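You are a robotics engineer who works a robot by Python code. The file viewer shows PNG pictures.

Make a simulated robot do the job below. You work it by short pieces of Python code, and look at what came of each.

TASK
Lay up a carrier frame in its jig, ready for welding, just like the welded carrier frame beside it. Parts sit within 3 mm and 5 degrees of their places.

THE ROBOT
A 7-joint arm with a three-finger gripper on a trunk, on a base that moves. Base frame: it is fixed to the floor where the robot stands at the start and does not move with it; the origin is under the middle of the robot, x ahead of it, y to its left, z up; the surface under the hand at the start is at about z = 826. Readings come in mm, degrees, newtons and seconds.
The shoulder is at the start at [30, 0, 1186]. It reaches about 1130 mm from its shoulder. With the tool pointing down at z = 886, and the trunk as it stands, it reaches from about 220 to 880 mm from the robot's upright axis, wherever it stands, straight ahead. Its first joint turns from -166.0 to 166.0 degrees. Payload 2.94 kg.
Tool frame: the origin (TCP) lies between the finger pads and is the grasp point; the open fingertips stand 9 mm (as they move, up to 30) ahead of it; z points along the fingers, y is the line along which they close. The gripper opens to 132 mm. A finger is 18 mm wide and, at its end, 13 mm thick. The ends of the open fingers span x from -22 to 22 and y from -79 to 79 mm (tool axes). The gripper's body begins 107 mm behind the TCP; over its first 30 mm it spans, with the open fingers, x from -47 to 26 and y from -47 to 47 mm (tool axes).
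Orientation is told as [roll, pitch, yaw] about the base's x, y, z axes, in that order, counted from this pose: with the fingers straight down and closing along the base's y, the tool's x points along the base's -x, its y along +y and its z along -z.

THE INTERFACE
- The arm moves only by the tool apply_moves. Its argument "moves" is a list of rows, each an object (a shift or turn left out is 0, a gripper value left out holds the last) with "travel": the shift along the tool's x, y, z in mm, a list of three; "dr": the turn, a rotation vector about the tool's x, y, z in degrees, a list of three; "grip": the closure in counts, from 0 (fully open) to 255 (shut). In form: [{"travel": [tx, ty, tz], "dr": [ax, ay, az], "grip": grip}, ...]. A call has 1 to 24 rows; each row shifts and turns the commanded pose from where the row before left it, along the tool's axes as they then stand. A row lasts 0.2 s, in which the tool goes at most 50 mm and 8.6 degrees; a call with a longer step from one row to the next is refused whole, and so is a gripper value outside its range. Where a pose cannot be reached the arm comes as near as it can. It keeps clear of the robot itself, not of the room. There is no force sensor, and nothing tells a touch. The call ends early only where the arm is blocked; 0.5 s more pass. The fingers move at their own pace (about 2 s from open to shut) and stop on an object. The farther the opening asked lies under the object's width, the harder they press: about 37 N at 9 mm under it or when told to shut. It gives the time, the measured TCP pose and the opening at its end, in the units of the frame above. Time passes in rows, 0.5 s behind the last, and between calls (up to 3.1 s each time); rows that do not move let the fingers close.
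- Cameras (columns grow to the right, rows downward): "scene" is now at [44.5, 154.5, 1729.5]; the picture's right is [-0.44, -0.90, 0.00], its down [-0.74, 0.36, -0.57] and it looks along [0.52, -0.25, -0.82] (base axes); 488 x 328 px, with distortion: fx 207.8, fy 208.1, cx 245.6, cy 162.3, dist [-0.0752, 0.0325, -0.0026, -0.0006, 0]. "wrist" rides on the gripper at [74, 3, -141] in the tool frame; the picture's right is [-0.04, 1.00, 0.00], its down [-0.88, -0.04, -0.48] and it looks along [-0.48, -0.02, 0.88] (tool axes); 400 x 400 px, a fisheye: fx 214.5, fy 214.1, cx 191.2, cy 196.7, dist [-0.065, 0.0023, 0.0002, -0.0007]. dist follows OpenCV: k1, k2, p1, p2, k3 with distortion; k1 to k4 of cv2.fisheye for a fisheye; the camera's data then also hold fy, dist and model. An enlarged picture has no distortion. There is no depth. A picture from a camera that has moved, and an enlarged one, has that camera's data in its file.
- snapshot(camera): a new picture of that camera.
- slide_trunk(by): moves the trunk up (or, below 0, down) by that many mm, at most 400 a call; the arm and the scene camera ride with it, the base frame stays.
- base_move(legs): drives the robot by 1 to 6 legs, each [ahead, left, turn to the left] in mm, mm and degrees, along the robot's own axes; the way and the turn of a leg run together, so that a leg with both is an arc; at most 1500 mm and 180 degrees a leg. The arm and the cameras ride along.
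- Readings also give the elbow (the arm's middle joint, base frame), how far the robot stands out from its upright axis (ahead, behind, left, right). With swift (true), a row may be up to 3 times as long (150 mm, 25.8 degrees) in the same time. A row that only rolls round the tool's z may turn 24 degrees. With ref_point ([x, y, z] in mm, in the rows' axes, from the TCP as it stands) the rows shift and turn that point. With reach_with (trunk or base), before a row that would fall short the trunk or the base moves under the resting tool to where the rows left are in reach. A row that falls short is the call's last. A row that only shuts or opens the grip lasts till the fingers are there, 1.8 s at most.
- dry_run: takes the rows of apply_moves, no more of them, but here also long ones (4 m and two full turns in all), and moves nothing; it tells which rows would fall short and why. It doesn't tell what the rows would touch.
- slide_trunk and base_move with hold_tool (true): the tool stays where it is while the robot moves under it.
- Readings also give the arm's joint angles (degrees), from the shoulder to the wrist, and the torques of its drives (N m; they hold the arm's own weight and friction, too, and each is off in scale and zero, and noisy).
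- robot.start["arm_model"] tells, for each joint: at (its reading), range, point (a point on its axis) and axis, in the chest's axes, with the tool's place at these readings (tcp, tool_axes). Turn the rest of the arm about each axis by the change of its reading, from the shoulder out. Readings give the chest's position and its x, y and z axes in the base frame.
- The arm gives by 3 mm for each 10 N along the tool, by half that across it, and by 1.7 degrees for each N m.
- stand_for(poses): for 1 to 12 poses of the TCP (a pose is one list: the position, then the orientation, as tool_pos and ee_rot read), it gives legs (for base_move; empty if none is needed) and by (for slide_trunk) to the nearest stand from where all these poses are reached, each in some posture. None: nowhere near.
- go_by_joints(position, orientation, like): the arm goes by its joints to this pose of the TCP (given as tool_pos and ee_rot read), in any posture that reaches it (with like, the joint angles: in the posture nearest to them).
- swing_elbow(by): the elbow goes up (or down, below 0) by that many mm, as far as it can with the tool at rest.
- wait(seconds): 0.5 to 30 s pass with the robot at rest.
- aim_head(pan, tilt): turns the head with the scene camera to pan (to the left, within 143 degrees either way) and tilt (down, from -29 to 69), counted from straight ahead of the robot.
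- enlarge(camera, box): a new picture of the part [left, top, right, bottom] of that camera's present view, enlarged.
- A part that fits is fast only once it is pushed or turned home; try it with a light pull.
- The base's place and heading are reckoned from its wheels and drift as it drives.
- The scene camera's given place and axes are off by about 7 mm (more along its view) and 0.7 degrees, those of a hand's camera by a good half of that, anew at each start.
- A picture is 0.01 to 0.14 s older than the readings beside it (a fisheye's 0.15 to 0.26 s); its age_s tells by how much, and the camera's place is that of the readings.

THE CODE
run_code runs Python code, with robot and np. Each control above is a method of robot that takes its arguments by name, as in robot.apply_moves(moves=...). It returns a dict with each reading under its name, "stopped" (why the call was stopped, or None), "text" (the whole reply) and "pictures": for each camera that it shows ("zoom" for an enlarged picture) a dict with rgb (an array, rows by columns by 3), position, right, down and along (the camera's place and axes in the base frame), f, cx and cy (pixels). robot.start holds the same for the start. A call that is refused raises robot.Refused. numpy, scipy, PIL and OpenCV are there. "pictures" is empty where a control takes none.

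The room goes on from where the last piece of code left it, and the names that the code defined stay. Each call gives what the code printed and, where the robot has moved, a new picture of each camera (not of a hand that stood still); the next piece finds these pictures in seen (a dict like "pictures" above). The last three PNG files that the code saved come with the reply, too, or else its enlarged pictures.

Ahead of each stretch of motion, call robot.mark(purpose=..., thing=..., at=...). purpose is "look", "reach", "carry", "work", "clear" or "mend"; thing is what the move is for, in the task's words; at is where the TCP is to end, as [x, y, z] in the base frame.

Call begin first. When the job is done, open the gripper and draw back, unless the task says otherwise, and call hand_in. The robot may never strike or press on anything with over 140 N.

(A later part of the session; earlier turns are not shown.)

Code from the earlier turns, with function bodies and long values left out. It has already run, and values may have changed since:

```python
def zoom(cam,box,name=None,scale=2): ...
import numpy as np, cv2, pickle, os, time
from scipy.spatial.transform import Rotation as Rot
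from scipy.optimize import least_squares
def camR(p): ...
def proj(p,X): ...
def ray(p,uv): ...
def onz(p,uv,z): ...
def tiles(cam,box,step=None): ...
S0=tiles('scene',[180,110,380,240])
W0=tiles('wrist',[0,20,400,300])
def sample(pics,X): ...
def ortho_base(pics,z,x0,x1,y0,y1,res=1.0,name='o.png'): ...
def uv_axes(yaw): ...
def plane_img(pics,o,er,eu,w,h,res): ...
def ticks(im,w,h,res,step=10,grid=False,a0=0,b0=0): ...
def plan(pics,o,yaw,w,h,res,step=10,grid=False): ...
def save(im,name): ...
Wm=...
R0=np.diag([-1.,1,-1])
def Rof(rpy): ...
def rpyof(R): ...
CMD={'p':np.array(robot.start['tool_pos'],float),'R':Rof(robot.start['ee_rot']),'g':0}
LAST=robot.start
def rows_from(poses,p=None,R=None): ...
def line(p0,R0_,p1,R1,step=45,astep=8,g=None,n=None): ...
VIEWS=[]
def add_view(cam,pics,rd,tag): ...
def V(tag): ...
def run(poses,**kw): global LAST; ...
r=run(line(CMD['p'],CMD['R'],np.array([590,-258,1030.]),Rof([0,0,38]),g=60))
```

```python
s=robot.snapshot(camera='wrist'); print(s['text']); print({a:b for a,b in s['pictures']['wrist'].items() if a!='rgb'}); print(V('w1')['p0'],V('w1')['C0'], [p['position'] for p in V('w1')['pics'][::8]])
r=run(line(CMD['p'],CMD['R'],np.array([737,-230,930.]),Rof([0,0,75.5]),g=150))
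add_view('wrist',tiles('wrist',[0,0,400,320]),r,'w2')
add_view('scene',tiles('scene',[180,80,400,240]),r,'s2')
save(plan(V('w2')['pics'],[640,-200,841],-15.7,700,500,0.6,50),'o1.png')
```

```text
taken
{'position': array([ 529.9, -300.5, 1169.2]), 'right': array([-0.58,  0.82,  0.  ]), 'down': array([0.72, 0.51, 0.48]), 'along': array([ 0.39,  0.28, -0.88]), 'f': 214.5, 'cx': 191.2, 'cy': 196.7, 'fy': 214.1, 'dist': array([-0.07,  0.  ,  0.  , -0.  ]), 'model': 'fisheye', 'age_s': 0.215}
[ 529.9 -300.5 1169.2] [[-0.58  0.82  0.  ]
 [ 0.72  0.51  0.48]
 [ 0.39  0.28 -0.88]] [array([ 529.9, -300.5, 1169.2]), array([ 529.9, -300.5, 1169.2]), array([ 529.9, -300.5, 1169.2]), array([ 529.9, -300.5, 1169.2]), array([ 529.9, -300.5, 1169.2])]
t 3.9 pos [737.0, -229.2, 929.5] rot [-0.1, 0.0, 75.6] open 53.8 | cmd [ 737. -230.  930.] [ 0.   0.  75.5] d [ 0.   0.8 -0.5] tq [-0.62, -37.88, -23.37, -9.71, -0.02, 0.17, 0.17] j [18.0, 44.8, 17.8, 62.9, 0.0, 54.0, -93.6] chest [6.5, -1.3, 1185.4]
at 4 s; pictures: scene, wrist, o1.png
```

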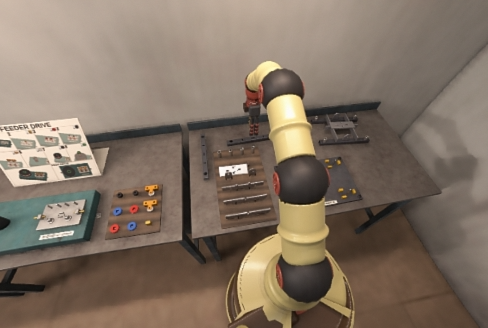

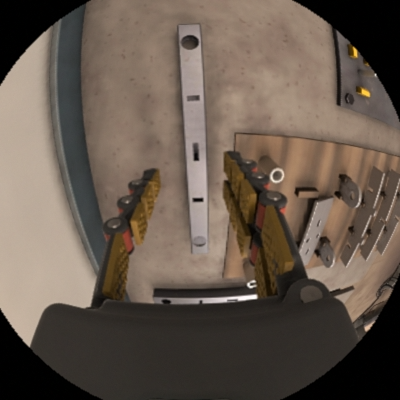

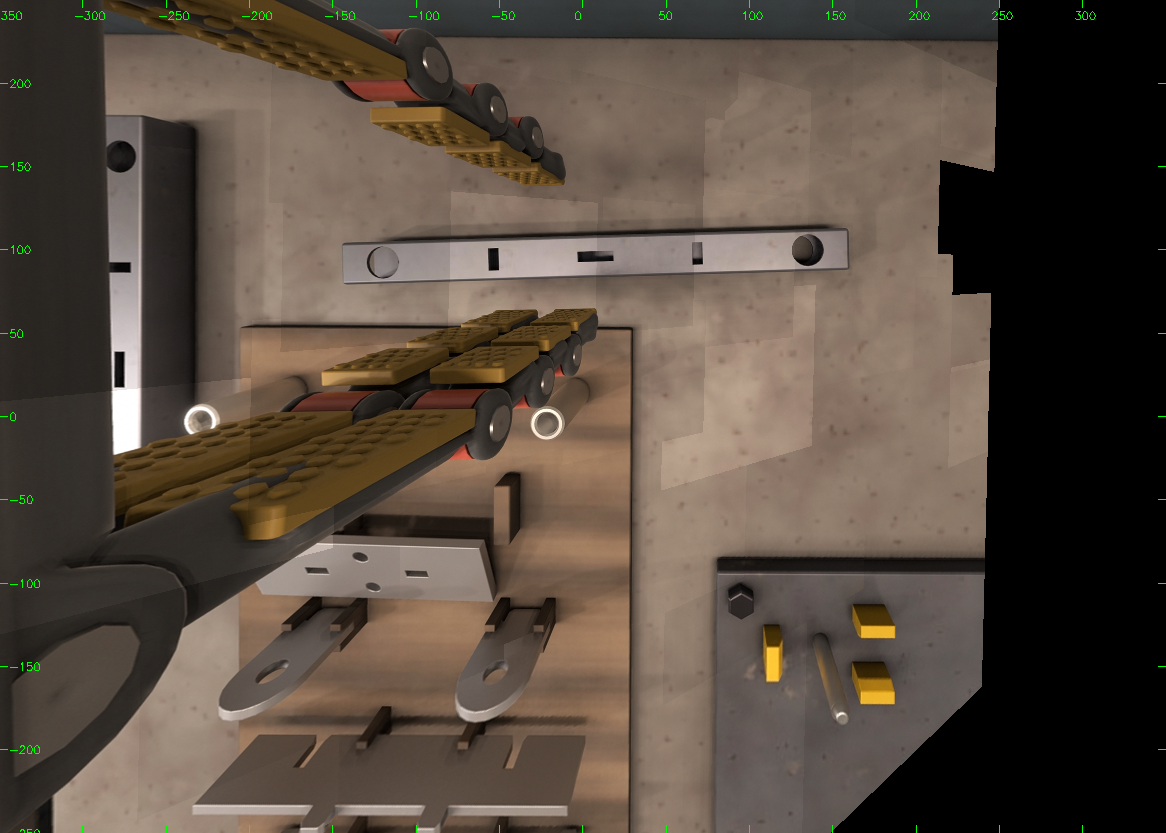

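```python
from scipy.sparse import lil_matrix
from scipy import ndimage as ndi
def setpose(v,p,C):
    v['p']=p; v['C']=C
    for q in v['pics']: q['position']=p; q['right'],q['down'],q['along']=C
for v in VIEWS: setpose(v,v['p0'],v['C0'])
def hp_sample(pics,X):
    # gain-insensitive sample: log grey, high-passed per tile
    out=np.zeros(X.shape[:-1],np.float32); best=np.zeros(X.shape[:-1])
    for p in pics:
        if p['f']<330: continue
        uv,d=proj(p,X); H,W=p['rgb'].shape[:2]
        m=np.minimum(np.minimum(uv[...,0],W-1-uv[...,0]),np.minimum(uv[...,1],H-1-uv[...,1]))
        sc=np.where((m>3)&(d>0),p['f']*(1+0.002*np.minimum(m,100)),0); sel=sc>best
        if not sel.any(): continue
        g=np.log(p['rgb'].astype(np.float32).mean(2)+8); g=cv2.GaussianBlur(g,(0,0),0.7)-cv2.GaussianBlur(g,(0,0),9)
        im=cv2.remap(g,uv[...,0].astype(np.float32),uv[...,1].astype(np.float32),cv2.INTER_LINEAR)
        out[sel]=im[sel]; best[sel]=sc[sel]
    return out,best>0
BY=-15.7; BU,BV=uv_axes(BY); BO=np.array([560,-200,0.])
GRES=0.5; GA=np.arange(-370,720,GRES); GB=np.arange(315,-320,-GRES)
def g2w(c,r,z): return BO-BV*(GA[0]+c*GRES)+BU*(GB[0]-r*GRES)+np.array([0,0,z])
def make_hp(v,z):
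    X=BO+GA[None,:,None]*(-BV)+GB[:,None,None]*BU+np.array([0,0,z])
    g,m=hp_sample(v['pics'],X); g=cv2.GaussianBlur(g,(0,0),1.2)-cv2.GaussianBlur(g,(0,0),7)
    return g,m
def match(views,z,search=24,half=22,thr=0.62,region=None,spacing=26):
    H=[make_hp(v,z) for v in views]; tracks=[]
    ok=[]
    for g,m in H:
        big=ndi.maximum_filter(np.abs(g),2*half+5)
        ok.append((ndi.minimum_filter(m.astype(np.uint8),2*half+5)>0)&(big<0.2))
    taken=np.zeros_like(ok[0])
    order=sorted(range(len(views)),key=lambda i:(views[i]['cam']=='scene',views[i]['p'][2]))
    for i in order:
        g=H[i][0]; b=-cv2.GaussianBlur(g,(0,0),1.5)
        mk=ok[i]&(b==ndi.maximum_filter(b,spacing))&(b>0.018)&~taken
        for r,c in zip(*np.nonzero(mk)):
            if min(r,c)<half+search+2 or r>=g.shape[0]-half-search-2 or c>=g.shape[1]-half-search-2: continue
            if region is not None and not region(GA[c],GB[r]): continue
            T=g[r-half:r+half+1,c-half:c+half+1]; ob=[(views[i]['tag'],c,r)]
            for j in range(len(views)):
                if j==i or not H[j][1][r,c]: continue
                S=H[j][0][r-half-search:r+half+search+1,c-half-search:c+half+search+1]
                R=cv2.matchTemplate(S,T,cv2.TM_CCOEFF_NORMED); y,x=np.unravel_index(R.argmax(),R.shape)
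                if R[y,x]<thr or min(y,x)==0 or max(y,x)==2*search or not ok[j][r+y-search,c+x-search]: continue
                dx=0.5*(R[y,x-1]-R[y,x+1])/(R[y,x-1]-2*R[y,x]+R[y,x+1]); dy=0.5*(R[y-1,x]-R[y+1,x])/(R[y-1,x]-2*R[y,x]+R[y+1,x])
                ob.append((views[j]['tag'],c+x-search+dx,r+y-search+dy))
            if len(ob)>1:
                tr={'X':g2w(c,r,z),'obs':{},'z':z}
                for t,cc,rr in ob:
                    v=V(t); d=v['C']@(g2w(cc,rr,z)-v['p']); tr['obs'][t]=d/np.linalg.norm(d)
                tracks.append(tr); taken[max(0,r-12):r+13,max(0,c-12):c+13]=True
    return tracks
injig=lambda a,b:(75<a<420 and -275<b<-40)
ontable=lambda a,b: not(45<a<450 and -300<b<-10) and not(-262<a<15 and b<140) and b>-300
t0=time.time()
TR=match(VIEWS,818,region=ontable); TJ=match(VIEWS,826,region=injig)
print(len(TR),len(TJ),time.time()-t0)
from collections import Counter
print(Counter(t for tr in TR for t in tr['obs'])); print(Counter(t for tr in TJ for t in tr['obs']))
```

```text
857 165 42.847480058670044
Counter({'w0': 603, 's1': 576, 's2': 544, 's0': 467, 'w1': 425, 'w2': 265})
Counter({'w0': 159, 's0': 107, 's2': 58, 'w1': 42, 's1': 24, 'w2': 7})
at 4 s; pictures: none, as the robot has not moved
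```

```python
CAL={'wrist':np.zeros(6),'scene':np.zeros(6),'zt':818.,'zj':826.}
def campose(v,m,e):
    # m: mount error in camera axes (mm, deg); e: this view's reading error in base axes (mm, deg) about TCP / camera
    C=Rot.from_rotvec(m[3:],degrees=True).as_matrix().T@v['C0']; p=v['p0']+v['C0'].T@m[:3]
    E=Rot.from_rotvec(e[3:],degrees=True).as_matrix(); piv=v['tp'] if v['cam']=='wrist' else v['p0']
    return piv+E@(p-piv)+e[:3], C@E.T
def BA(views,tracks,sig_t=0.4,sig_r=0.12,verbose=True,nit=3):
    tags=[v['tag'] for v in views]; ti={t:i for i,t in enumerate(tags)}
    I=[];J=[];D=[];W=[];kind=[]
    trs=[tr for tr in tracks if sum(t in ti for t in tr['obs'])>=2]
    for k,tr in enumerate(trs):
        kind.append({818:0,826:1}.get(tr['z'],2))
        for t,d in tr['obs'].items():
            if t in ti: I.append(k);J.append(ti[t]);D.append(d);W.append(tr.get('w',1.))
    I=np.array(I);J=np.array(J);D=np.array(D);kind=np.array(kind);W0_=np.array(W);n=len(trs)
    X0=np.array([tr['X'] for tr in trs]); P0=np.array([v['p'] for v in views])
    dist=np.linalg.norm(X0[I]-P0[J],axis=1); sg=np.sqrt((dist*0.0004)**2+0.08**2)
    x0=np.concatenate([CAL['wrist'],CAL['scene'],[CAL['zt'],CAL['zj']]]+[v.get('e',np.zeros(6)) for v in views])
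    def core(x,w):
        PC=[campose(v,x[:6] if v['cam']=='wrist' else x[6:12],x[14+6*i:20+6*i]) for i,v in enumerate(views)]
        P=np.array([a for a,b in PC])[J]; C=np.array([b for a,b in PC])[J]
        d=np.einsum('nij,ni->nj',C,D); M=(np.eye(3)-d[:,:,None]*d[:,None,:]); Mw=M*((w/sg)**2)[:,None,None]
        A=np.zeros((n,3,3)); b=np.zeros((n,3)); np.add.at(A,I,Mw); np.add.at(b,I,np.einsum('nij,nj->ni',Mw,P))
        pl=kind<2; A[pl,2,2]+=1e6; b[pl,2]+=1e6*np.where(kind[pl]==0,x[12],x[13]); A+=np.eye(3)*1e-9
        X=np.linalg.solve(A,b[...,None])[...,0]
        return np.einsum('nij,nj->ni',M,X[I]-P)/sg[:,None],X,PC
    def fun(x,w):
        r,_,_=core(x,w); e=x[14:].reshape(-1,6)
        return np.concatenate([(r*w[:,None]).ravel(),x[:3]/3,x[3:6]/0.35,x[6:9]/6,x[9:12]/0.6,(e[:,:3]/sig_t).ravel(),(e[:,3:]/sig_r).ravel(),[(x[12]-818)/20,(x[13]-826)/20]])
    w=W0_.copy()*0.5; x=x0
    for it,c in enumerate([8,4,2,1.5,1.5,1.5][:nit+3]):
        if it>0 or 'e' in views[0]:
            r=np.linalg.norm(core(x,np.maximum(w,1e-3))[0],axis=1); w=0.5*W0_/(1+(r/c)**2)
        s=least_squares(fun,x,args=(w,),method='lm' if False else 'trf',max_nfev=6); x=s.x
    r,X,PC=core(x,w); r=np.linalg.norm(r,axis=1)
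    cov=np.linalg.inv(s.jac.T@s.jac); sd=np.sqrt(np.diag(cov))
    CAL['wrist']=x[:6].copy();CAL['scene']=x[6:12].copy();CAL['zt']=x[12];CAL['zj']=x[13]
    for i,v in enumerate(views): v['e']=x[14+6*i:20+6*i].copy(); setpose(v,*PC[i])
    for tr,Xk in zip(trs,X): tr['X']=Xk
    if verbose:
        print('wrist',x[:6],'sd',sd[:6]); print('scene',x[6:12],'sd',sd[6:12]); print('z',x[12:14],sd[12:14])
        for i,v in enumerate(views): print(v['tag'],v['e'],'n',(J==i).sum(),'med res',np.median(r[J==i]).round(2) if (J==i).any() else None)
    return r
t0=time.time(); r=BA(VIEWS,TR+TJ); print(time.time()-t0, np.percentile(r,[50,75,90]))
```

```text
wrist [ 0.06  6.21 -5.43  0.21  0.09  0.29] sd [0.29 0.27 0.4  0.02 0.02 0.02]
scene [ 0.61  2.5  -0.81  0.28  0.36  0.01] sd [0.07 0.07 0.23 0.02 0.02 0.02]
z [831.14 843.16] [0.56 0.56]
s0 [-0.42  0.33 -0.03 -0.09 -0.03 -0.01] n 574 med res 0.4
w0 [-0.02  0.3   0.   -0.12 -0.03 -0.05] n 762 med res 0.38
w1 [ 1.61  0.12 -1.16  0.04  0.4   0.09] n 467 med res 0.46
s1 [ 0.05 -0.29 -0.11 -0.06 -0.03  0.  ] n 600 med res 0.25
w2 [-0.84 -0.88  1.24  0.05 -0.07 -0.01] n 272 med res 0.39
s2 [-0.35  0.04  0.03 -0.07 -0.03 -0.  ] n 602 med res 0.3
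3.9735937118530273 [0.36 0.58 1.09]
at 4 s; pictures: none, as the robot has not moved
```

```python
class GNres: pass
def gn(fun,x0,args=(),nit=4,h=1e-3):
    x=np.array(x0,float)
    for it in range(nit):
        r=fun(x,*args); Jm=np.empty((len(r),len(x)))
        for k in range(len(x)):
            y=x.copy(); y[k]+=h; Jm[:,k]=(fun(y,*args)-r)/h
        dx=np.linalg.lstsq(Jm,-r,rcond=None)[0]; x+=dx
        if np.abs(dx).max()<2e-3: break
    s=GNres(); s.x=x; s.jac=Jm; s.fun=fun(x,*args); return s
_ls=least_squares
def least_squares(fun,x,args=(),**kw): return gn(fun,x,args,nit=2)
r=BA(VIEWS,TR+TJ); print(np.percentile(r,[50,75,90]))
r=BA(VIEWS,TR+TJ,sig_t=1.0,sig_r=0.25); print(np.percentile(r,[50,75,90]))
```

```text
wrist [-2.12  4.43  0.62  0.26  0.37 -0.19] sd [1.07 1.64 2.38 0.07 0.12 0.2 ]
scene [ 5.49  8.87 -0.26  0.41  0.1  -0.47] sd [2.19 1.71 2.98 0.07 0.15 0.19]
z [822.95 834.97] [2.94 2.93]
s0 [-0.17  0.22  0.09 -0.02  0.    0.  ] n 574 med res 0.38
w0 [-0.63 -0.02  0.38 -0.15 -0.09 -0.05] n 762 med res 0.38
w1 [ 1.2   0.39 -1.09  0.05  0.36  0.1 ] n 467 med res 0.46
s1 [ 0.27 -0.26 -0.2   0.   -0.01  0.01] n 600 med res 0.27
w2 [-0.52 -0.37  0.73  0.09 -0.1   0.  ] n 272 med res 0.39
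s2 [-0.14  0.04  0.09 -0.   -0.    0.  ] n 602 med res 0.27
[0.35 0.56 1.08]
wrist [-0.4   3.13  0.1   0.22  0.18  0.11] sd [1.67 1.99 2.43 0.13 0.17 0.24]
scene [ 1.94  8.72  1.67  0.39  0.3  -0.16] sd [2.67 2.07 4.13 0.14 0.2  0.24]
z [823.77 835.74] [3.47 3.43]
s0 [-0.26  0.46 -0.09 -0.06 -0.01 -0.01] n 574 med res 0.38
w0 [-0.6   0.    0.25 -0.12 -0.05 -0.07] n 762 med res 0.38
w1 [ 1.56  0.3  -1.11  0.05  0.42  0.08] n 467 med res 0.43
s1 [ 0.35 -0.39 -0.15 -0.01 -0.01  0.  ] n 600 med res 0.27
w2 [-0.79 -0.33  1.    0.07 -0.08 -0.02] n 272 med res 0.39
s2 [-0.27 -0.04  0.07 -0.02 -0.01 -0.  ] n 602 med res 0.27
[0.35 0.55 1.06]
at 4 s; pictures: none, as the robot has not moved
```

```python
def toolpics(v,m=None):
    m=CAL['wrist'] if m is None else m
    p,C=campose(v,m,np.zeros(6)); pt=v['tR'].T@(p-v['tp']); Ct=C@v['tR']
    return [dict(q,position=pt,right=Ct[0],down=Ct[1],along=Ct[2]) for q in v['pics']]
for t in ['w0','w1','w2']:
    q=toolpics(V(t),np.zeros(6))[0]; print(q['position'],np.round(camR(q),4).tolist())
def persp(pics,X,half,n=800,up=None):
    # a virtual pinhole view looking at X
    p=pics[0]['position']; a=np.asarray(X,float)-p; dist=np.linalg.norm(a); a/=dist
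    up=-pics[0]['down'] if up is None else np.asarray(up,float)
    r=np.cross(a,up); r/=np.linalg.norm(r); d=np.cross(a,r)
    f=n/2*dist/half; g=(np.arange(n)-(n-1)/2)/f
    im=sample(pics,p+dist*(a+g[None,:,None]*r+g[:,None,None]*d))
    return {'rgb':im,'position':p,'right':r,'down':d,'along':a,'f':f,'cx':(n-1)/2,'cy':(n-1)/2}
tp2=toolpics(V('w2'),np.zeros(6))
q=persp(tp2,[0,0,0],55,1000); save(q['rgb'],'o1.png'); Q2=q
q=persp(V('s2')['pics'],[737,-230,950],90,900,up=[0,0,1]); save(q['rgb'],'o2.png')
q=persp(V('s1')['pics'],[590,-258,1050],100,900,up=[0,0,1]); save(q['rgb'],'o3.png')
```

```text
[  74.11    3.73 -140.21] [[-0.042, 0.9992, -0.0026], [-0.8792, -0.0382, -0.475], [-0.4745, -0.0175, 0.88]]
[  72.61    3.15 -139.99] [[-0.0463, 0.9989, 0.0013], [-0.8789, -0.0401, -0.4753], [-0.4747, -0.0231, 0.8798]]
[  73.17    3.27 -141.01] [[-0.0458, 0.999, 0.0003], [-0.8793, -0.0402, -0.4746], [-0.474, -0.022, 0.8802]]
at 4 s; pictures: o1.png, o2.png, o3.png
```

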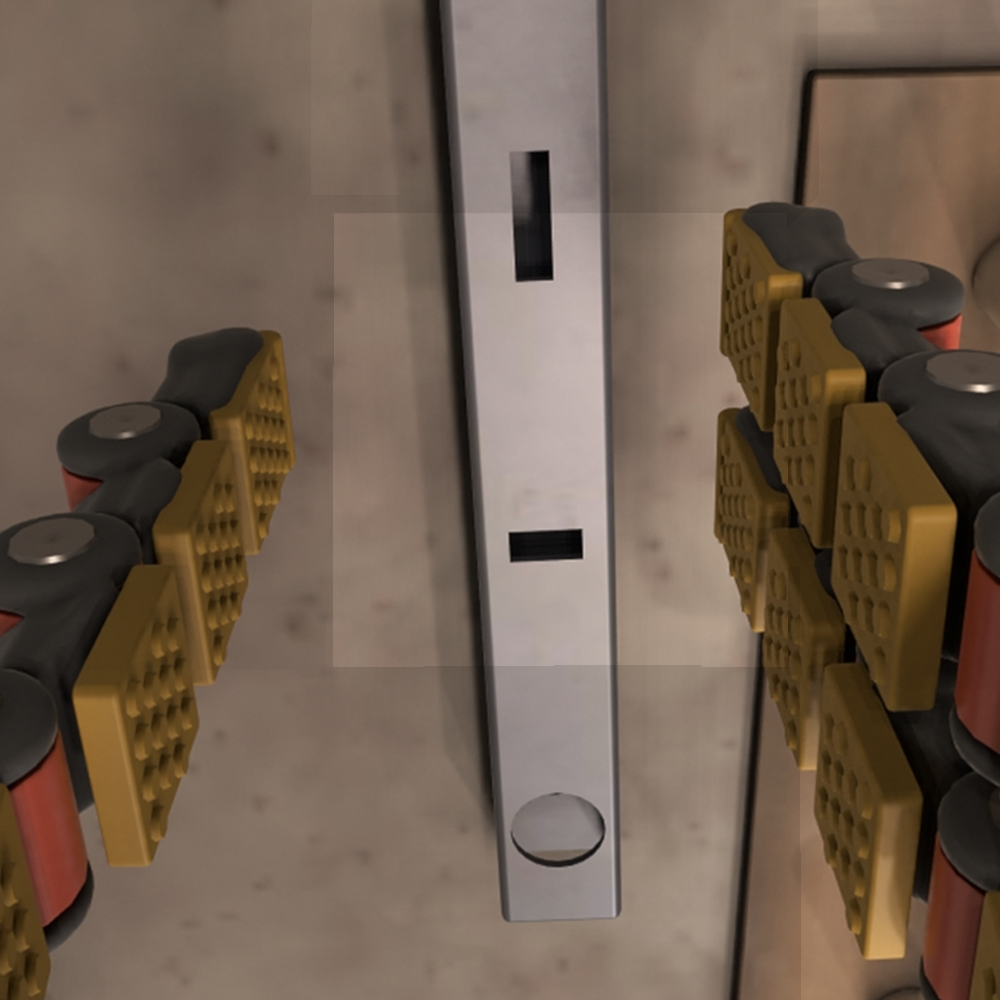

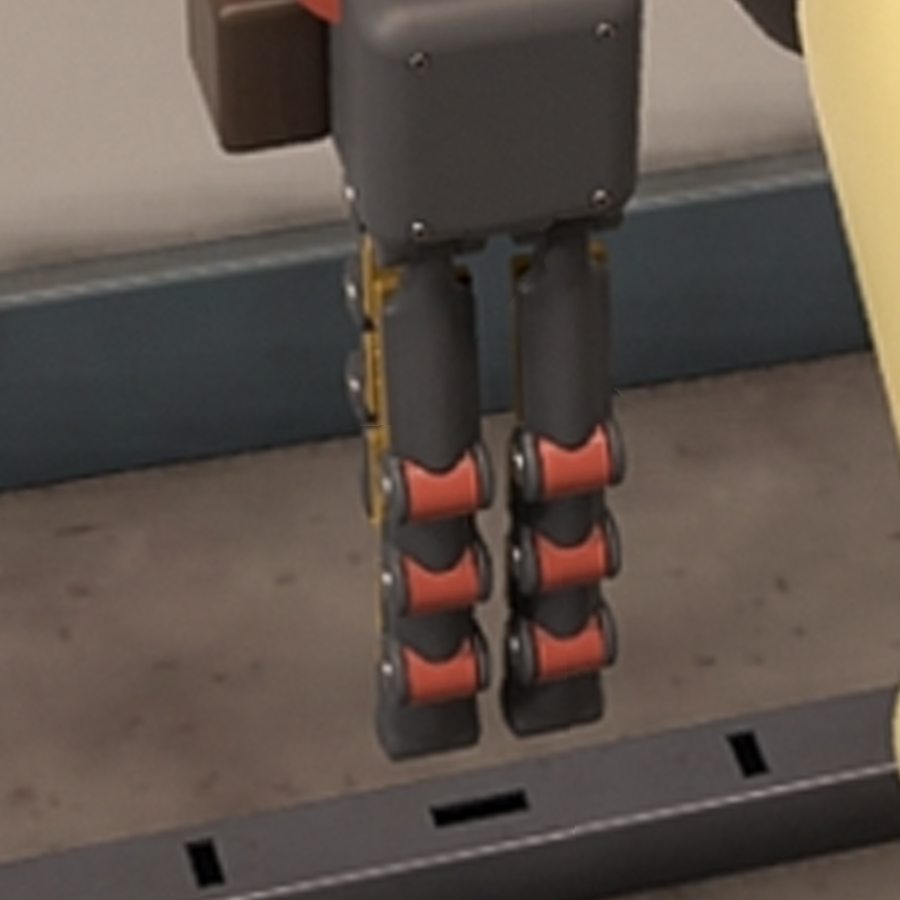

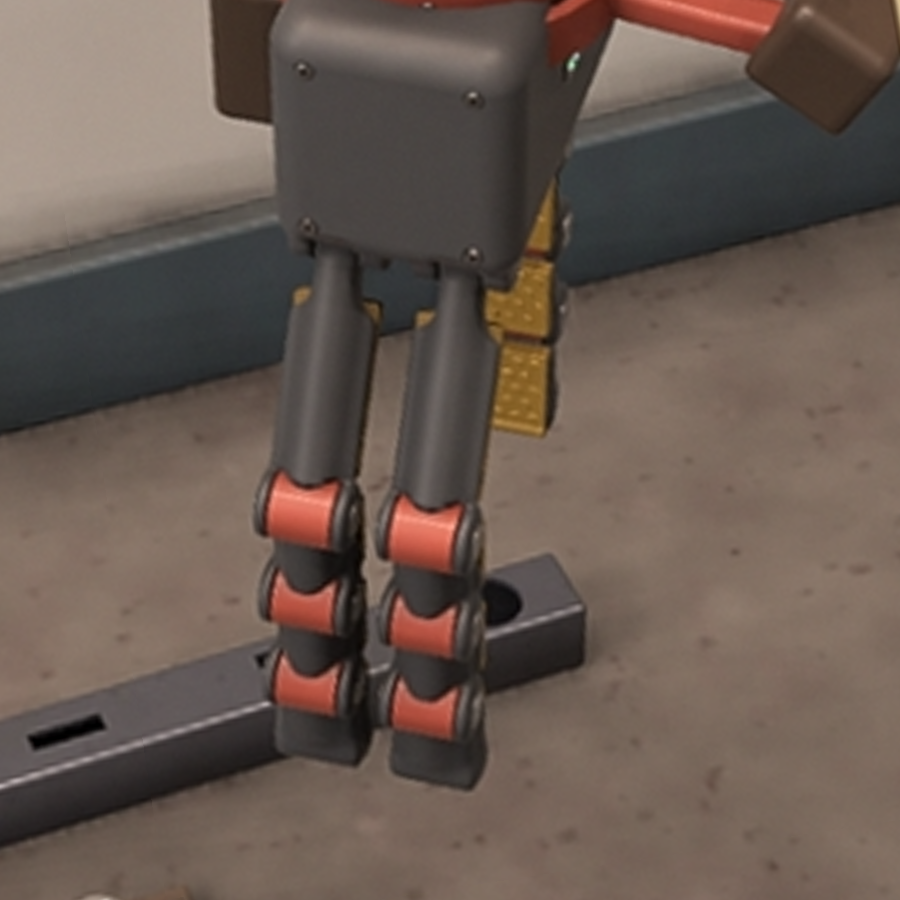

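```python
def onplane(p,uv,n,d):
    r=ray(p,uv); n=np.asarray(n,float); return p['position']+r*(d-n@p['position'])/(n@r)
for nm,uv,x in [('th tip+',(282,335),9),('th tip-',(296,468),-9),('th base+',(240,418),9),('th base-',(256,553),-9),('f1 tip+',(724,212),22),('f1 tip-',(720,348),4),('f1 base+',(768,283),22),('f1 base-',(770,428),4),('f2 tip+',(718,412),-4),('f2 tip-',(715,530),-22),('f2 base+',(755,497),-4),('f2 base-',(755,630),-22)]:
    print(nm,onplane(Q2,uv,[1,0,0],x))
zr=CAL['zt']+22
ims=[plan(V(t)['pics'],[737,-230,zr],-14.3,330,50,0.3,10) for t in ['s0','w0','w1','w2']]
save(np.vstack(ims),'o1.png')
```

```text
th tip+ [  9.   -27.    30.01]
th tip- [ -9.   -27.05  28.63]
th base+ [  9.   -28.27   4.7 ]
th base- [ -9.   -28.96   6.26]
f1 tip+ [22.   28.36 31.09]
f1 tip- [ 4.   28.42 31.84]
f1 base+ [22.   29.33  4.62]
f1 base- [ 4.   30.69  7.08]
f2 tip+ [-4.   28.08 29.74]
f2 tip- [-22.    28.26  30.86]
f2 base+ [-4.   29.08  5.76]
f2 base- [-22.    29.72   5.7 ]
at 4 s; pictures: o1.png
```

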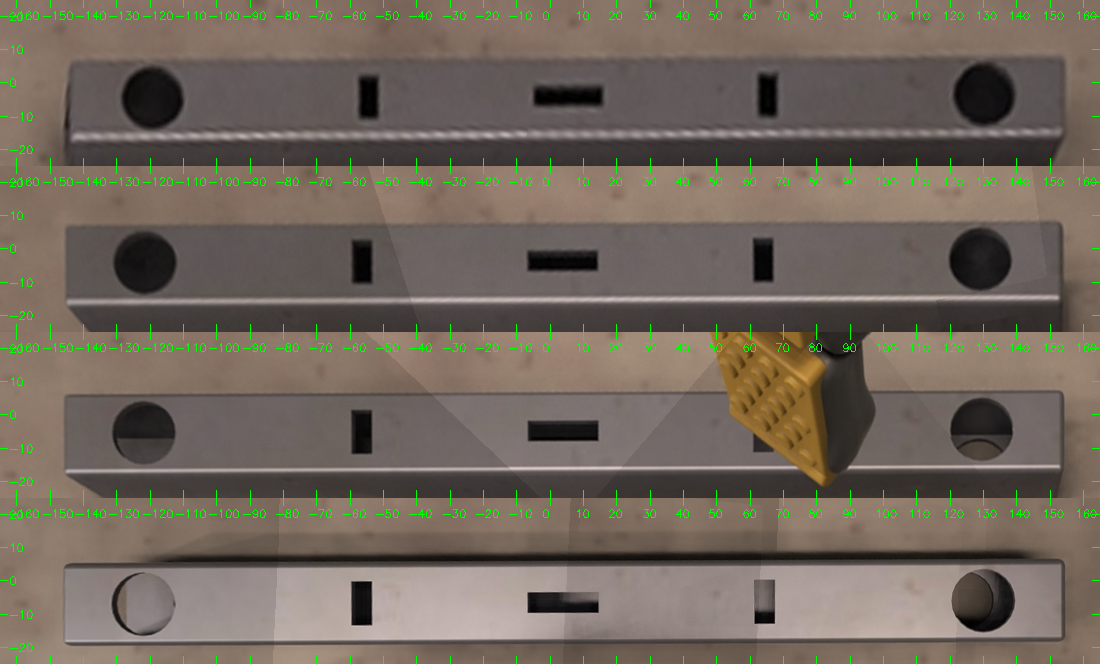

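```python
def grey(q):
    if 'g' not in q: q['g']=cv2.GaussianBlur(q['rgb'].astype(np.float32).mean(2),(0,0),0.6)
    return q['g']
def find_edges(pics,P,T,rng=2.0,pol=None,N=None,minstr=3.0,near=0.0):
    """for model points P with tangents T: the image edge next to each; gives unit rays in camera axes, strength"""
    p=pics[0]['position']; C=camR(pics[0]); Vw=P-p; dist=np.linalg.norm(Vw,axis=1); Vw=Vw/dist[:,None]
    n=np.cross(T,Vw); sn=np.linalg.norm(n,axis=1); n/=sn[:,None]+1e-9
    if N is not None: n*=np.where((n*N).sum(1)<0,-1,1)[:,None]
    best=np.zeros(len(P)); bi=np.full(len(P),-1)
    for k,q in enumerate(pics):
        uv,d=proj(q,P); H,W=q['rgb'].shape[:2]
        m=np.minimum(np.minimum(uv[:,0],W-1-uv[:,0]),np.minimum(uv[:,1],H-1-uv[:,1]))
        mag=q['f']/np.maximum(d,1)*(dist/np.maximum(d,1))
        sc=np.where((m>rng*mag+3)&(d>0),q['f']*(1+0.0005*np.minimum(m,100)),0); s=sc>best; best[s]=sc[s]; bi[s]=k
    off=np.zeros(len(P)); st=np.zeros(len(P)); pix=np.ones(len(P))
    for k in set(bi[bi>=0]):
        q=pics[k]; idx=np.nonzero(bi==k)[0]; px=np.median(proj(q,P[idx])[1])/q['f']; h=px*0.4
        s=np.arange(-rng-2*px,rng+2*px+h,h); prof=0
        for tt in (-0.3,0,0.3):
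            uv,_=proj(q,P[idx,None,:]+s[None,:,None]*n[idx,None,:]+tt*T[idx,None,:])
            prof=prof+ndi.map_coordinates(grey(q),[uv[...,1],uv[...,0]],order=1,mode='nearest')/3
        gr=ndi.gaussian_filter1d(prof,1.6,axis=1,order=1)*2.5
        if pol is None: a=np.abs(gr)
        else:
            pl=np.broadcast_to(pol,(len(P),))[idx][:,None]; a=np.where(pl==0,np.abs(gr),gr*pl)
        aw=a*(np.abs(s)<=rng)*(np.exp(-0.5*(s/near)**2) if near else 1)
        lm=np.zeros_like(a,bool); lm[:,1:-1]=(a[:,1:-1]>=a[:,:-2])&(a[:,1:-1]>a[:,2:]); aw=aw*lm
        j=np.clip(aw.argmax(1),1,len(s)-2); ii=np.arange(len(idx)); a0,a1,a2=a[ii,j-1],a[ii,j],a[ii,j+1]
        off[idx]=s[j]+h*np.clip(0.5*(a0-a2)/(a0-2*a1+a2-1e-9),-1,1); st[idx]=np.where(aw[ii,j]>0,a1,0); pix[idx]=px
    D=P+off[:,None]*n-p; D/=np.linalg.norm(D,axis=1)[:,None]
    return D@C.T,(st>minstr)&(sn>0.3),pix
def edge_res(p,C,Dc,P,T):
    D=Dc@C; n=np.cross(T,D); n/=np.linalg.norm(n,axis=1)[:,None]+1e-9
    return ((P-p)*n).sum(1)
def edge_fit(model,x0,picsets,free=None,rngs=(3,1.5,0.8,0.6),prior=None,verbose=True,minstr=3.0):
    """model(x,campos)->P,T,N,pol,valid"""
    x=np.array(x0,float); free=np.arange(len(x)) if free is None else np.array(free); xp=x.copy()
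    for rng in rngs:
        obs=[]
        for pics in picsets:
            P,T,N,pol,val=model(x,pics[0]['position'])
            px=np.median(np.linalg.norm(P-pics[0]['position'],axis=1))/1150
            Dc,ok,pix=find_edges(pics,P,T,max(rng,1.5*px),pol,N,minstr); obs.append((Dc,ok&val,0.06+0.35*pix))
        def res(y):
            z=x.copy(); z[free]=y; out=[]
            for pics,(Dc,ok,sg) in zip(picsets,obs):
                P,T,*_=model(z,pics[0]['position']); out.append((edge_res(pics[0]['position'],camR(pics[0]),Dc,P,T)/sg)[ok])
            return np.concatenate(out)
        y=x[free].copy(); w=np.ones(len(res(y)))
        for it,c in enumerate([max(2,rng*6),max(2,rng*3),max(1.5,rng*1.5),1.5]):
            w=1/np.sqrt(1+(res(y)/c)**2)**(1 if it<2 else 2)
            f=(lambda y:np.concatenate([res(y)*w,(y-xp[free])/(100 if prior is None else np.array(prior,float)[free])]))
            s=gn(f,y,nit=2); y=s.x
        x[free]=y
    if verbose:
        sd=np.sqrt(np.diag(np.linalg.inv(s.jac.T@s.jac))); info=[]
        for pics,(Dc,ok,sg) in zip(picsets,obs):
            P,T,N,pol,val=model(x,pics[0]['position']); r=edge_res(pics[0]['position'],camR(pics[0]),Dc,P,T)[ok]
            info.append('%d/%d:%.2f'%(ok.sum(),val.sum(),np.median(np.abs(r)) if ok.any() else -1))
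        print('fit',x,'sd',sd,info)
    return x
def seg(a,b,nrm,step=1.5,trim=0.8,pol=0):
    a=np.array(a,float); b=np.array(b,float); L=np.linalg.norm(b-a); return a,b,np.array(nrm,float),step,trim,pol
class EM:
    def __init__(s): s.P=[];s.T=[];s.N=[];s.pol=[];s.val=[]
    def line(s,a,b,nrm,n=5,trim=0.12,pol=0,val=True):
        a=np.array(a,float); b=np.array(b,float); t=np.linspace(trim,1-trim,n)[:,None]; T=(b-a)/np.linalg.norm(b-a)
        s.P.append(a+t*(b-a)); s.T.append(np.tile(T,(n,1))); s.N.append(np.tile(np.array(nrm,float),(n,1))); s.pol.append(np.full(n,pol)); s.val.append(np.full(n,val))
    def circ(s,c,r,e1=(1,0,0),e2=(0,1,0),n=24,pol=0,a0=0,a1=360,val=True):
        a=np.radians(np.linspace(a0,a1,n,endpoint=(a1-a0<360)))[:,None]; e1=np.array(e1,float); e2=np.array(e2,float); N=np.cos(a)*e1+np.sin(a)*e2
        s.P.append(np.array(c,float)+r*N); s.T.append(-np.sin(a)*e1+np.cos(a)*e2); s.N.append(N); s.pol.append(np.full(n,pol)); s.val.append(np.broadcast_to(val,(n,)))
    def rect(s,cx,cy,z,lx,ly,nx=5,ny=3,pol=0):
        s.line((cx-lx/2,cy-ly/2,z),(cx+lx/2,cy-ly/2,z),(0,-1,0),nx,pol=pol,trim=0.2); s.line((cx-lx/2,cy+ly/2,z),(cx+lx/2,cy+ly/2,z),(0,1,0),nx,pol=pol,trim=0.2)
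        s.line((cx-lx/2,cy-ly/2,z),(cx-lx/2,cy+ly/2,z),(-1,0,0),ny,pol=pol,trim=0.2); s.line((cx+lx/2,cy-ly/2,z),(cx+lx/2,cy+ly/2,z),(1,0,0),ny,pol=pol,trim=0.2)
    def out(s,t,R): return np.vstack(s.P)@R.T+t,np.vstack(s.T)@R.T,np.vstack(s.N)@R.T,np.concatenate(s.pol),np.concatenate(s.val)
def poseR(a): return Rot.from_euler('xyz',a,degrees=True).as_matrix()
# rail: object x along the rail, origin at the middle of the top face
def rail_model(x,cam):
    hs,hd,rs,rl,rw,ll,lw=x[6:13]; m=EM()
    for sg in(-1,1):
        m.circ((sg*hs/2,0,0),hd/2,n=32,pol=1); m.rect(sg*rs/2,0,0,rw,rl,4,7,pol=1)
    m.rect(0,0,0,ll,lw,9,4,pol=1)
    return m.out(x[:3],poseR(x[3:6]))
u_,v_=uv_axes(-14.3); c0=np.array([737,-230,848.])-4*v_-6*u_
x=np.r_[c0,0,0,75.9,250,18.5,120,13,6,21,6]
RAIL1=edge_fit(rail_model,x,[V(t)['pics'] for t in ['w0','w1','w2','s0']],free=[0,1,2,5,6,7,8,9,10,11,12])
print(RAIL1[2]-CAL['zt'])
ims=[plan(V(t)['pics'],RAIL1[:3],RAIL1[5]-90,330,40,0.3,10) for t in ['s0','w0','w1','w2']]
save(np.vstack(ims),'o1.png')
c=RAIL1[:3]-poseR(RAIL1[3:6])[:,0]*125
save(np.hstack([plan(V(t)['pics'],c,RAIL1[5]-90,56,40,0.1,5) for t in ['w1','w2']]),'o2.png')
```

```text
fit [ 729.62 -233.1   848.61    0.      0.     75.95  248.92   18.61  119.42   12.96    5.99   20.93    6.01] sd [0.02 0.02 0.04 0.01 0.05 0.03 0.05 0.06 0.04 0.07 0.05] ['133/134:0.07', '120/134:0.08', '134/134:0.04', '134/134:0.21']
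24.837111418059862
at 4 s; pictures: o1.png, o2.png
```

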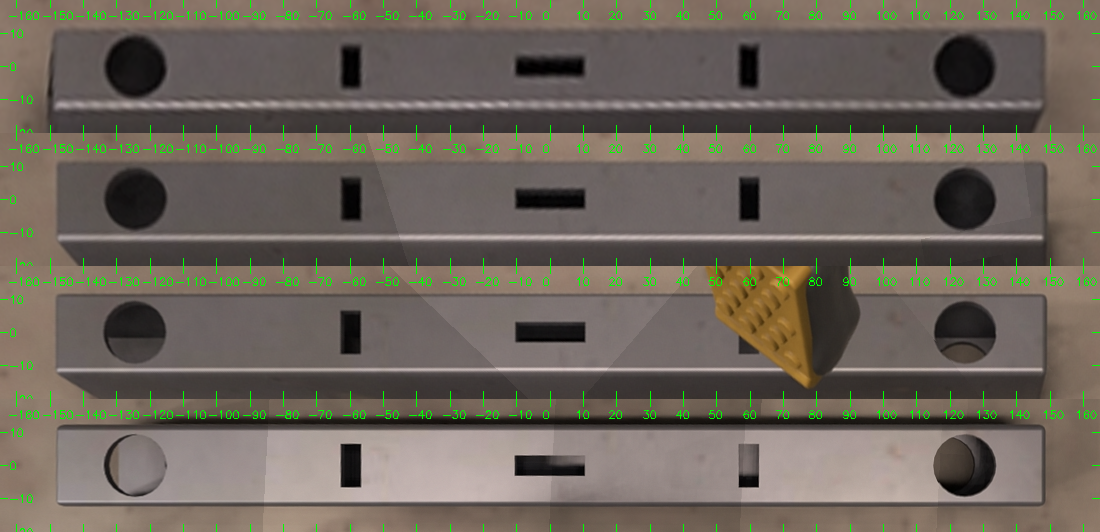

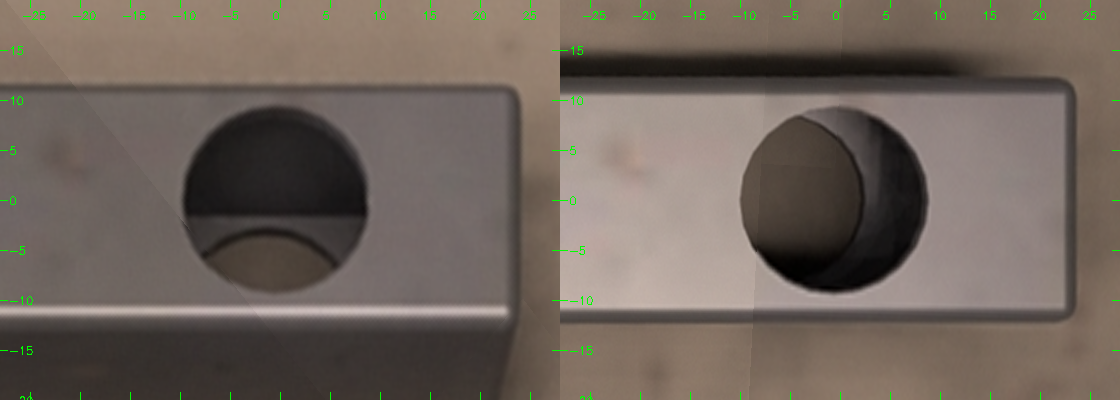

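```python
def tri(obs):
    A=np.zeros((3,3)); b=np.zeros(3)
    for q,uv in obs:
        d=ray(q,uv); M=np.eye(3)-np.outer(d,d); w=1/np.linalg.norm(q['position']-[500,-200,840])**2; A+=M*w; b+=M@q['position']*w
    X=np.linalg.solve(A,b); return X,[round(float(np.linalg.norm(np.cross(ray(q,uv),X-q['position']))),2) for q,uv in obs]
zj=CAL['zj']
save(plan(V('w0')['pics'],[347,-390,zj],BY,400,280,0.35,20),'o1.png')
Pn=np.array([468,-297,855.])
QQ=[persp(V(t)['pics'],Pn,50,500,up=[0,0,1] if t!='w0' else BU) for t in ['w0','w1','w2','s0']]
save(np.vstack([np.hstack([q['rgb'] for q in QQ[:2]]),np.hstack([q['rgb'] for q in QQ[2:]])]),'o2.png')
```

```text
at 4 s; pictures: o1.png, o2.png
```

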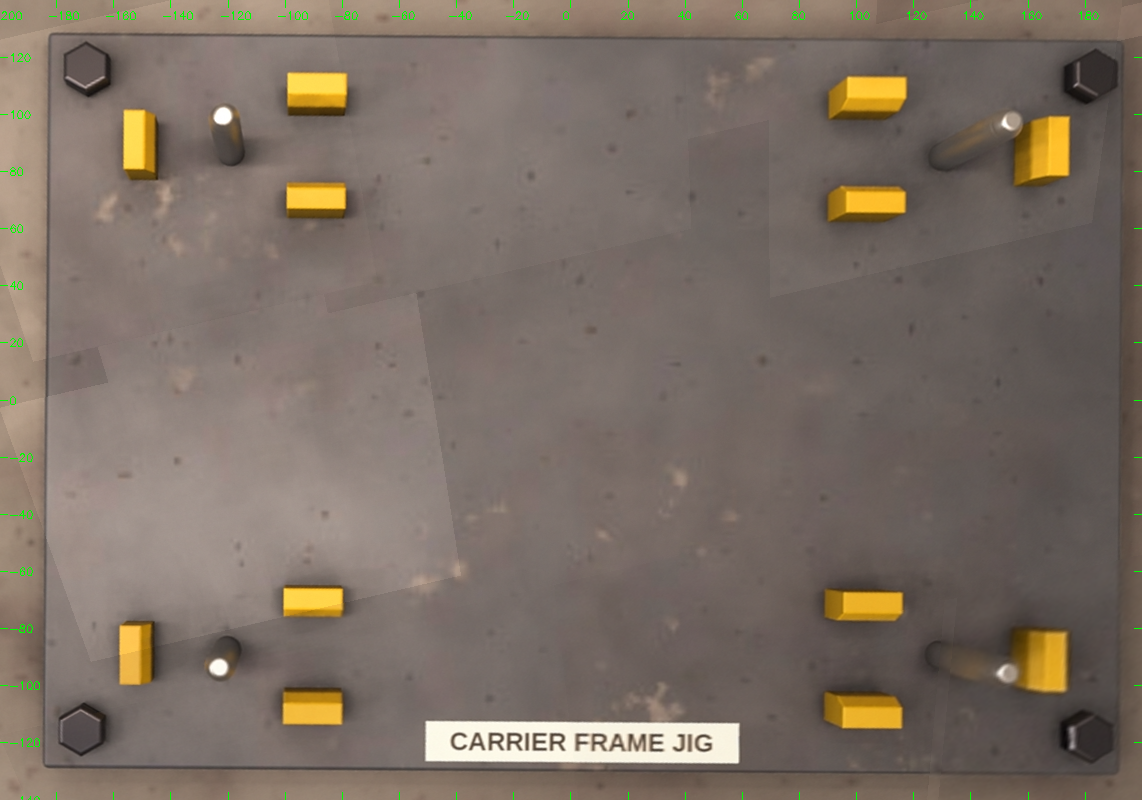

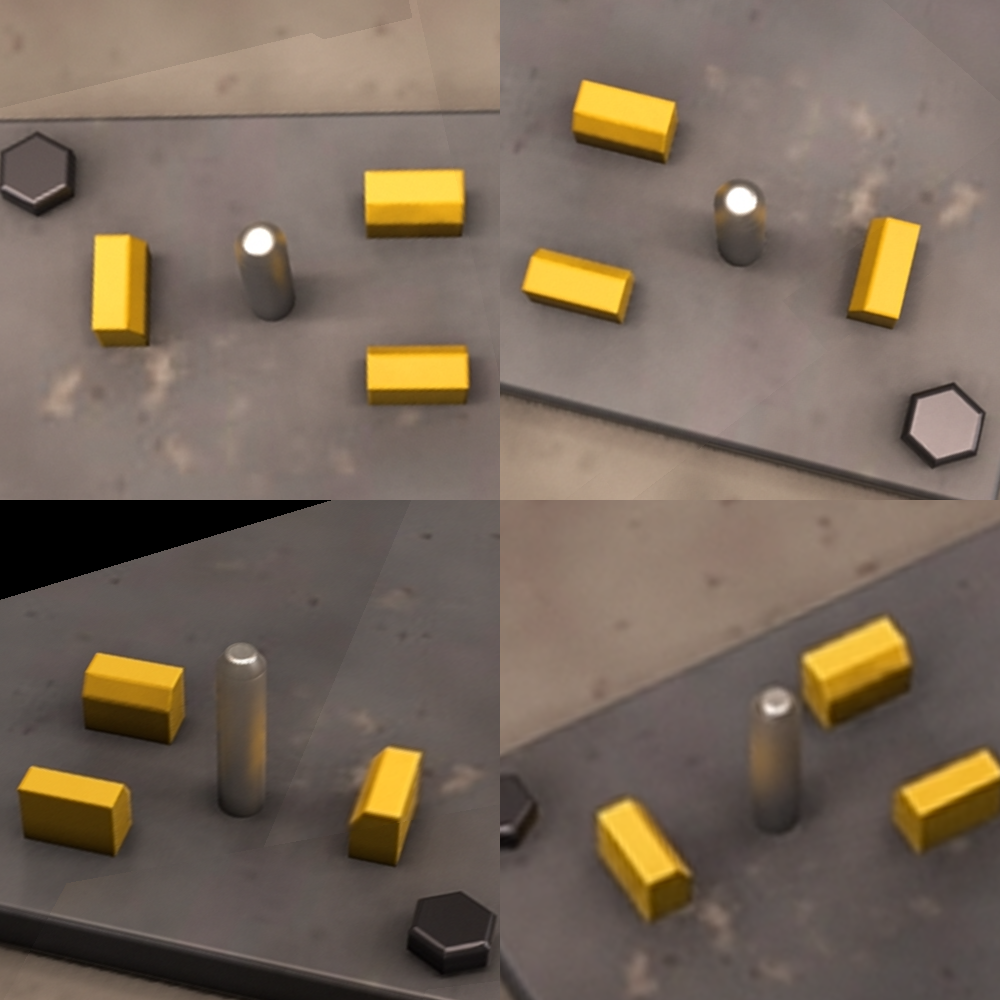

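```python
print(tri([(QQ[0],(258,240)),(QQ[1],(241,200)),(QQ[2],(241,154)),(QQ[3],(276,199))]))
print('blocktop',tri([(QQ[0],(464,171)),(QQ[1],(24,290)),(QQ[2],(20,291)),(QQ[3],(388,118))]))
def jig_model(x,cam):
    D,PS,ph,pr,bh,bx,bl,bo,bi,eo,ei,el=x[6:18]; m=EM()
    for sy in(-1,1):
        for sx in(-1,1):
            m.circ((sx*PS/2,sy*D/2,ph),pr,n=14,pol=-1)
            for s in(-1,1): m.rect(sx*bx,sy*D/2+s*(bo+bi)/2,bh,bl,bo-bi,7,3,pol=-1)
            m.rect(sx*(eo+ei)/2,sy*D/2,bh,eo-ei,el,3,7,pol=-1)
    return m.out(x[:3],poseR(x[3:6]))
c0=np.array([347,-390,zj])-BV*5.3-BU*1.2
x=np.r_[c0,0,0,BY+90-0.35,175.5,249,40,2.8,14,95,20,23,17,159,153,20]
JIG=edge_fit(jig_model,x,[V(t)['pics'] for t in ['w0','w1','w2','s0','s2']],free=[0,1,5]+list(range(6,18)),rngs=(3,2,1.2,0.8,0.6))
def overlay(q,P,col=(255,0,255),r=1):
    uv,d=proj(q,P)
    for (a,b),dd in zip(uv,d):
        if dd>0 and 0<=a<q['rgb'].shape[1] and 0<=b<q['rgb'].shape[0]: cv2.circle(q['rgb'],(int(round(a*8)),int(round(b*8))),int(r*8),col,-1,cv2.LINE_AA,3)
    return q
QQ=[overlay(persp(V(t)['pics'],Pn,50,500,up=[0,0,1] if t!='w0' else BU),jig_model(JIG,None)[0]) for t in ['w0','w1','w2','s0']]
save(np.vstack([np.hstack([q['rgb'] for q in QQ[:2]]),np.hstack([q['rgb'] for q in QQ[2:]])]),'o2.png')
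```

```text
(array([ 462.7 , -298.58,  875.09]), [0.05, 0.14, 0.07, 0.36])
blocktop (array([ 473.51, -343.13,  848.79]), [0.58, 0.22, 0.23, 0.71])
fit [ 344.46 -394.07  835.74    0.      0.     73.9   174.11  249.1    39.      2.89   13.78   94.53   19.94   22.93   15.8   159.73  152.63   19.95] sd [0.01 0.02 0.01 0.03 0.08 0.07 0.03 0.03 0.02 0.04 0.02 0.02 0.03 0.03 0.07] ['294/296:0.04', '175/296:0.08', '74/296:0.05', '168/296:0.10', '150/296:0.10']
at 4 s; pictures: o2.png
```

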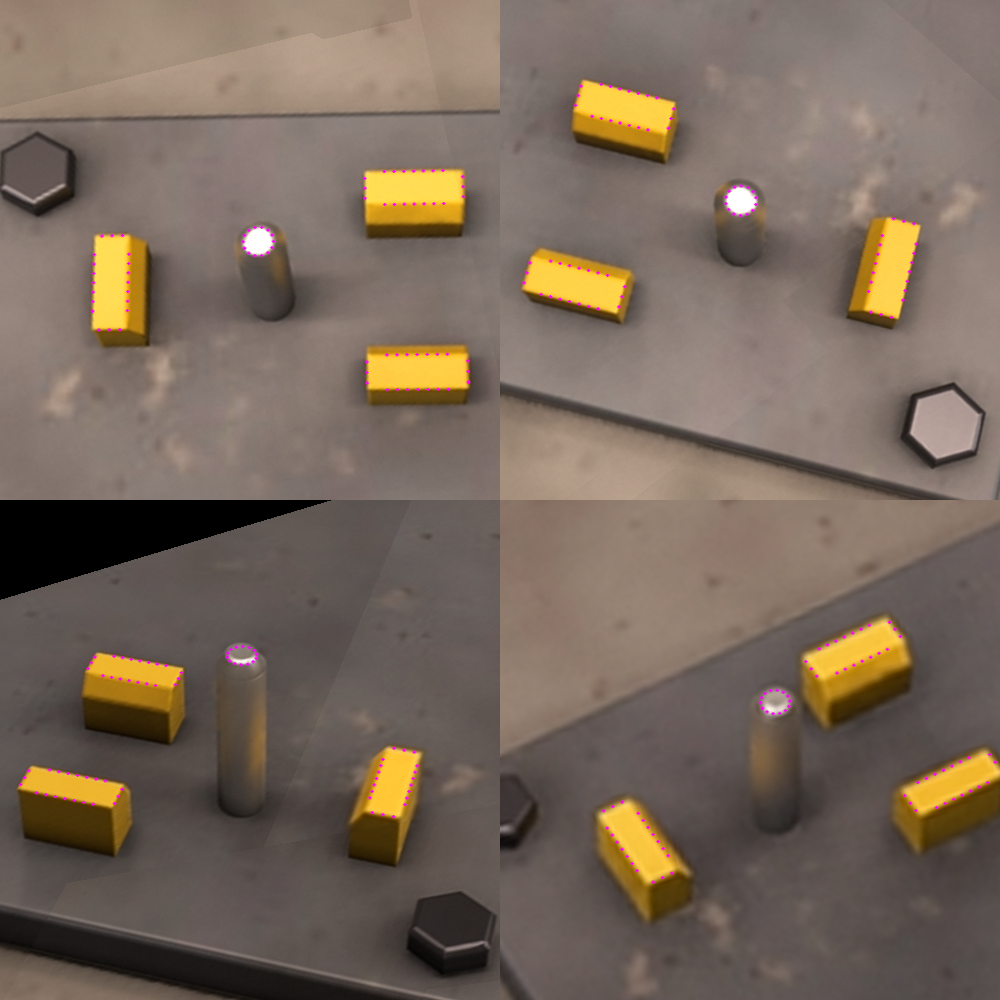

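```python
# nominal mount in the tool frame: mean of the readings
def nominal_mount(views):
    ps=[];Cs=[]
    for v in views:
        if v['cam']=='wrist': ps.append(v['tR'].T@(v['p0']-v['tp'])); Cs.append(v['C0']@v['tR'])
    return np.mean(ps,0),Rot.from_matrix(np.array(Cs)).mean().as_matrix()
NP,NC=nominal_mount(VIEWS); print(NP,NC)
def toolpics(v,m=None):
    m=CAL['wrist'] if m is None else m
    Ct=Rot.from_rotvec(m[3:],degrees=True).as_matrix().T@NC; pt=NP+NC.T@m[:3]
    return [dict(q,position=pt,right=Ct[0],down=Ct[1],along=Ct[2]) for q in v['pics']]
tp0=toolpics(V('w0'),np.zeros(6))
QA=persp(tp0,[0,-66,0],26,600,up=[1,0,0]); QB=persp(tp0,[0,66,0],26,600,up=[1,0,0])
overlay(QA,np.array([[9,-66.1,9],[-9,-66.1,9]]),r=2); overlay(QB,np.array([[x,66.1,9] for x in(22,4,-4,-22)]),r=2)
save(np.hstack([QA['rgb'],QB['rgb']]),'o1.png')
tp2=toolpics(V('w2'),np.zeros(6))
QC=persp(tp2,[0,-27,20],26,600,up=[1,0,0]); QD=persp(tp2,[0,27,20],26,600,up=[1,0,0])
overlay(QC,np.array([[9,-26.9,30],[-9,-26.9,30]]),r=2); overlay(QD,np.array([[x,26.9,30] for x in(22,4,-4,-22)]),r=2)
save(np.hstack([QC['rgb'],QD['rgb']]),'o2.png')
```

```text
[  73.3     3.38 -140.4 ] [[-0.04  1.   -0.  ]
 [-0.88 -0.04 -0.47]
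 [-0.47 -0.02  0.88]]
at 4 s; pictures: o1.png, o2.png
```

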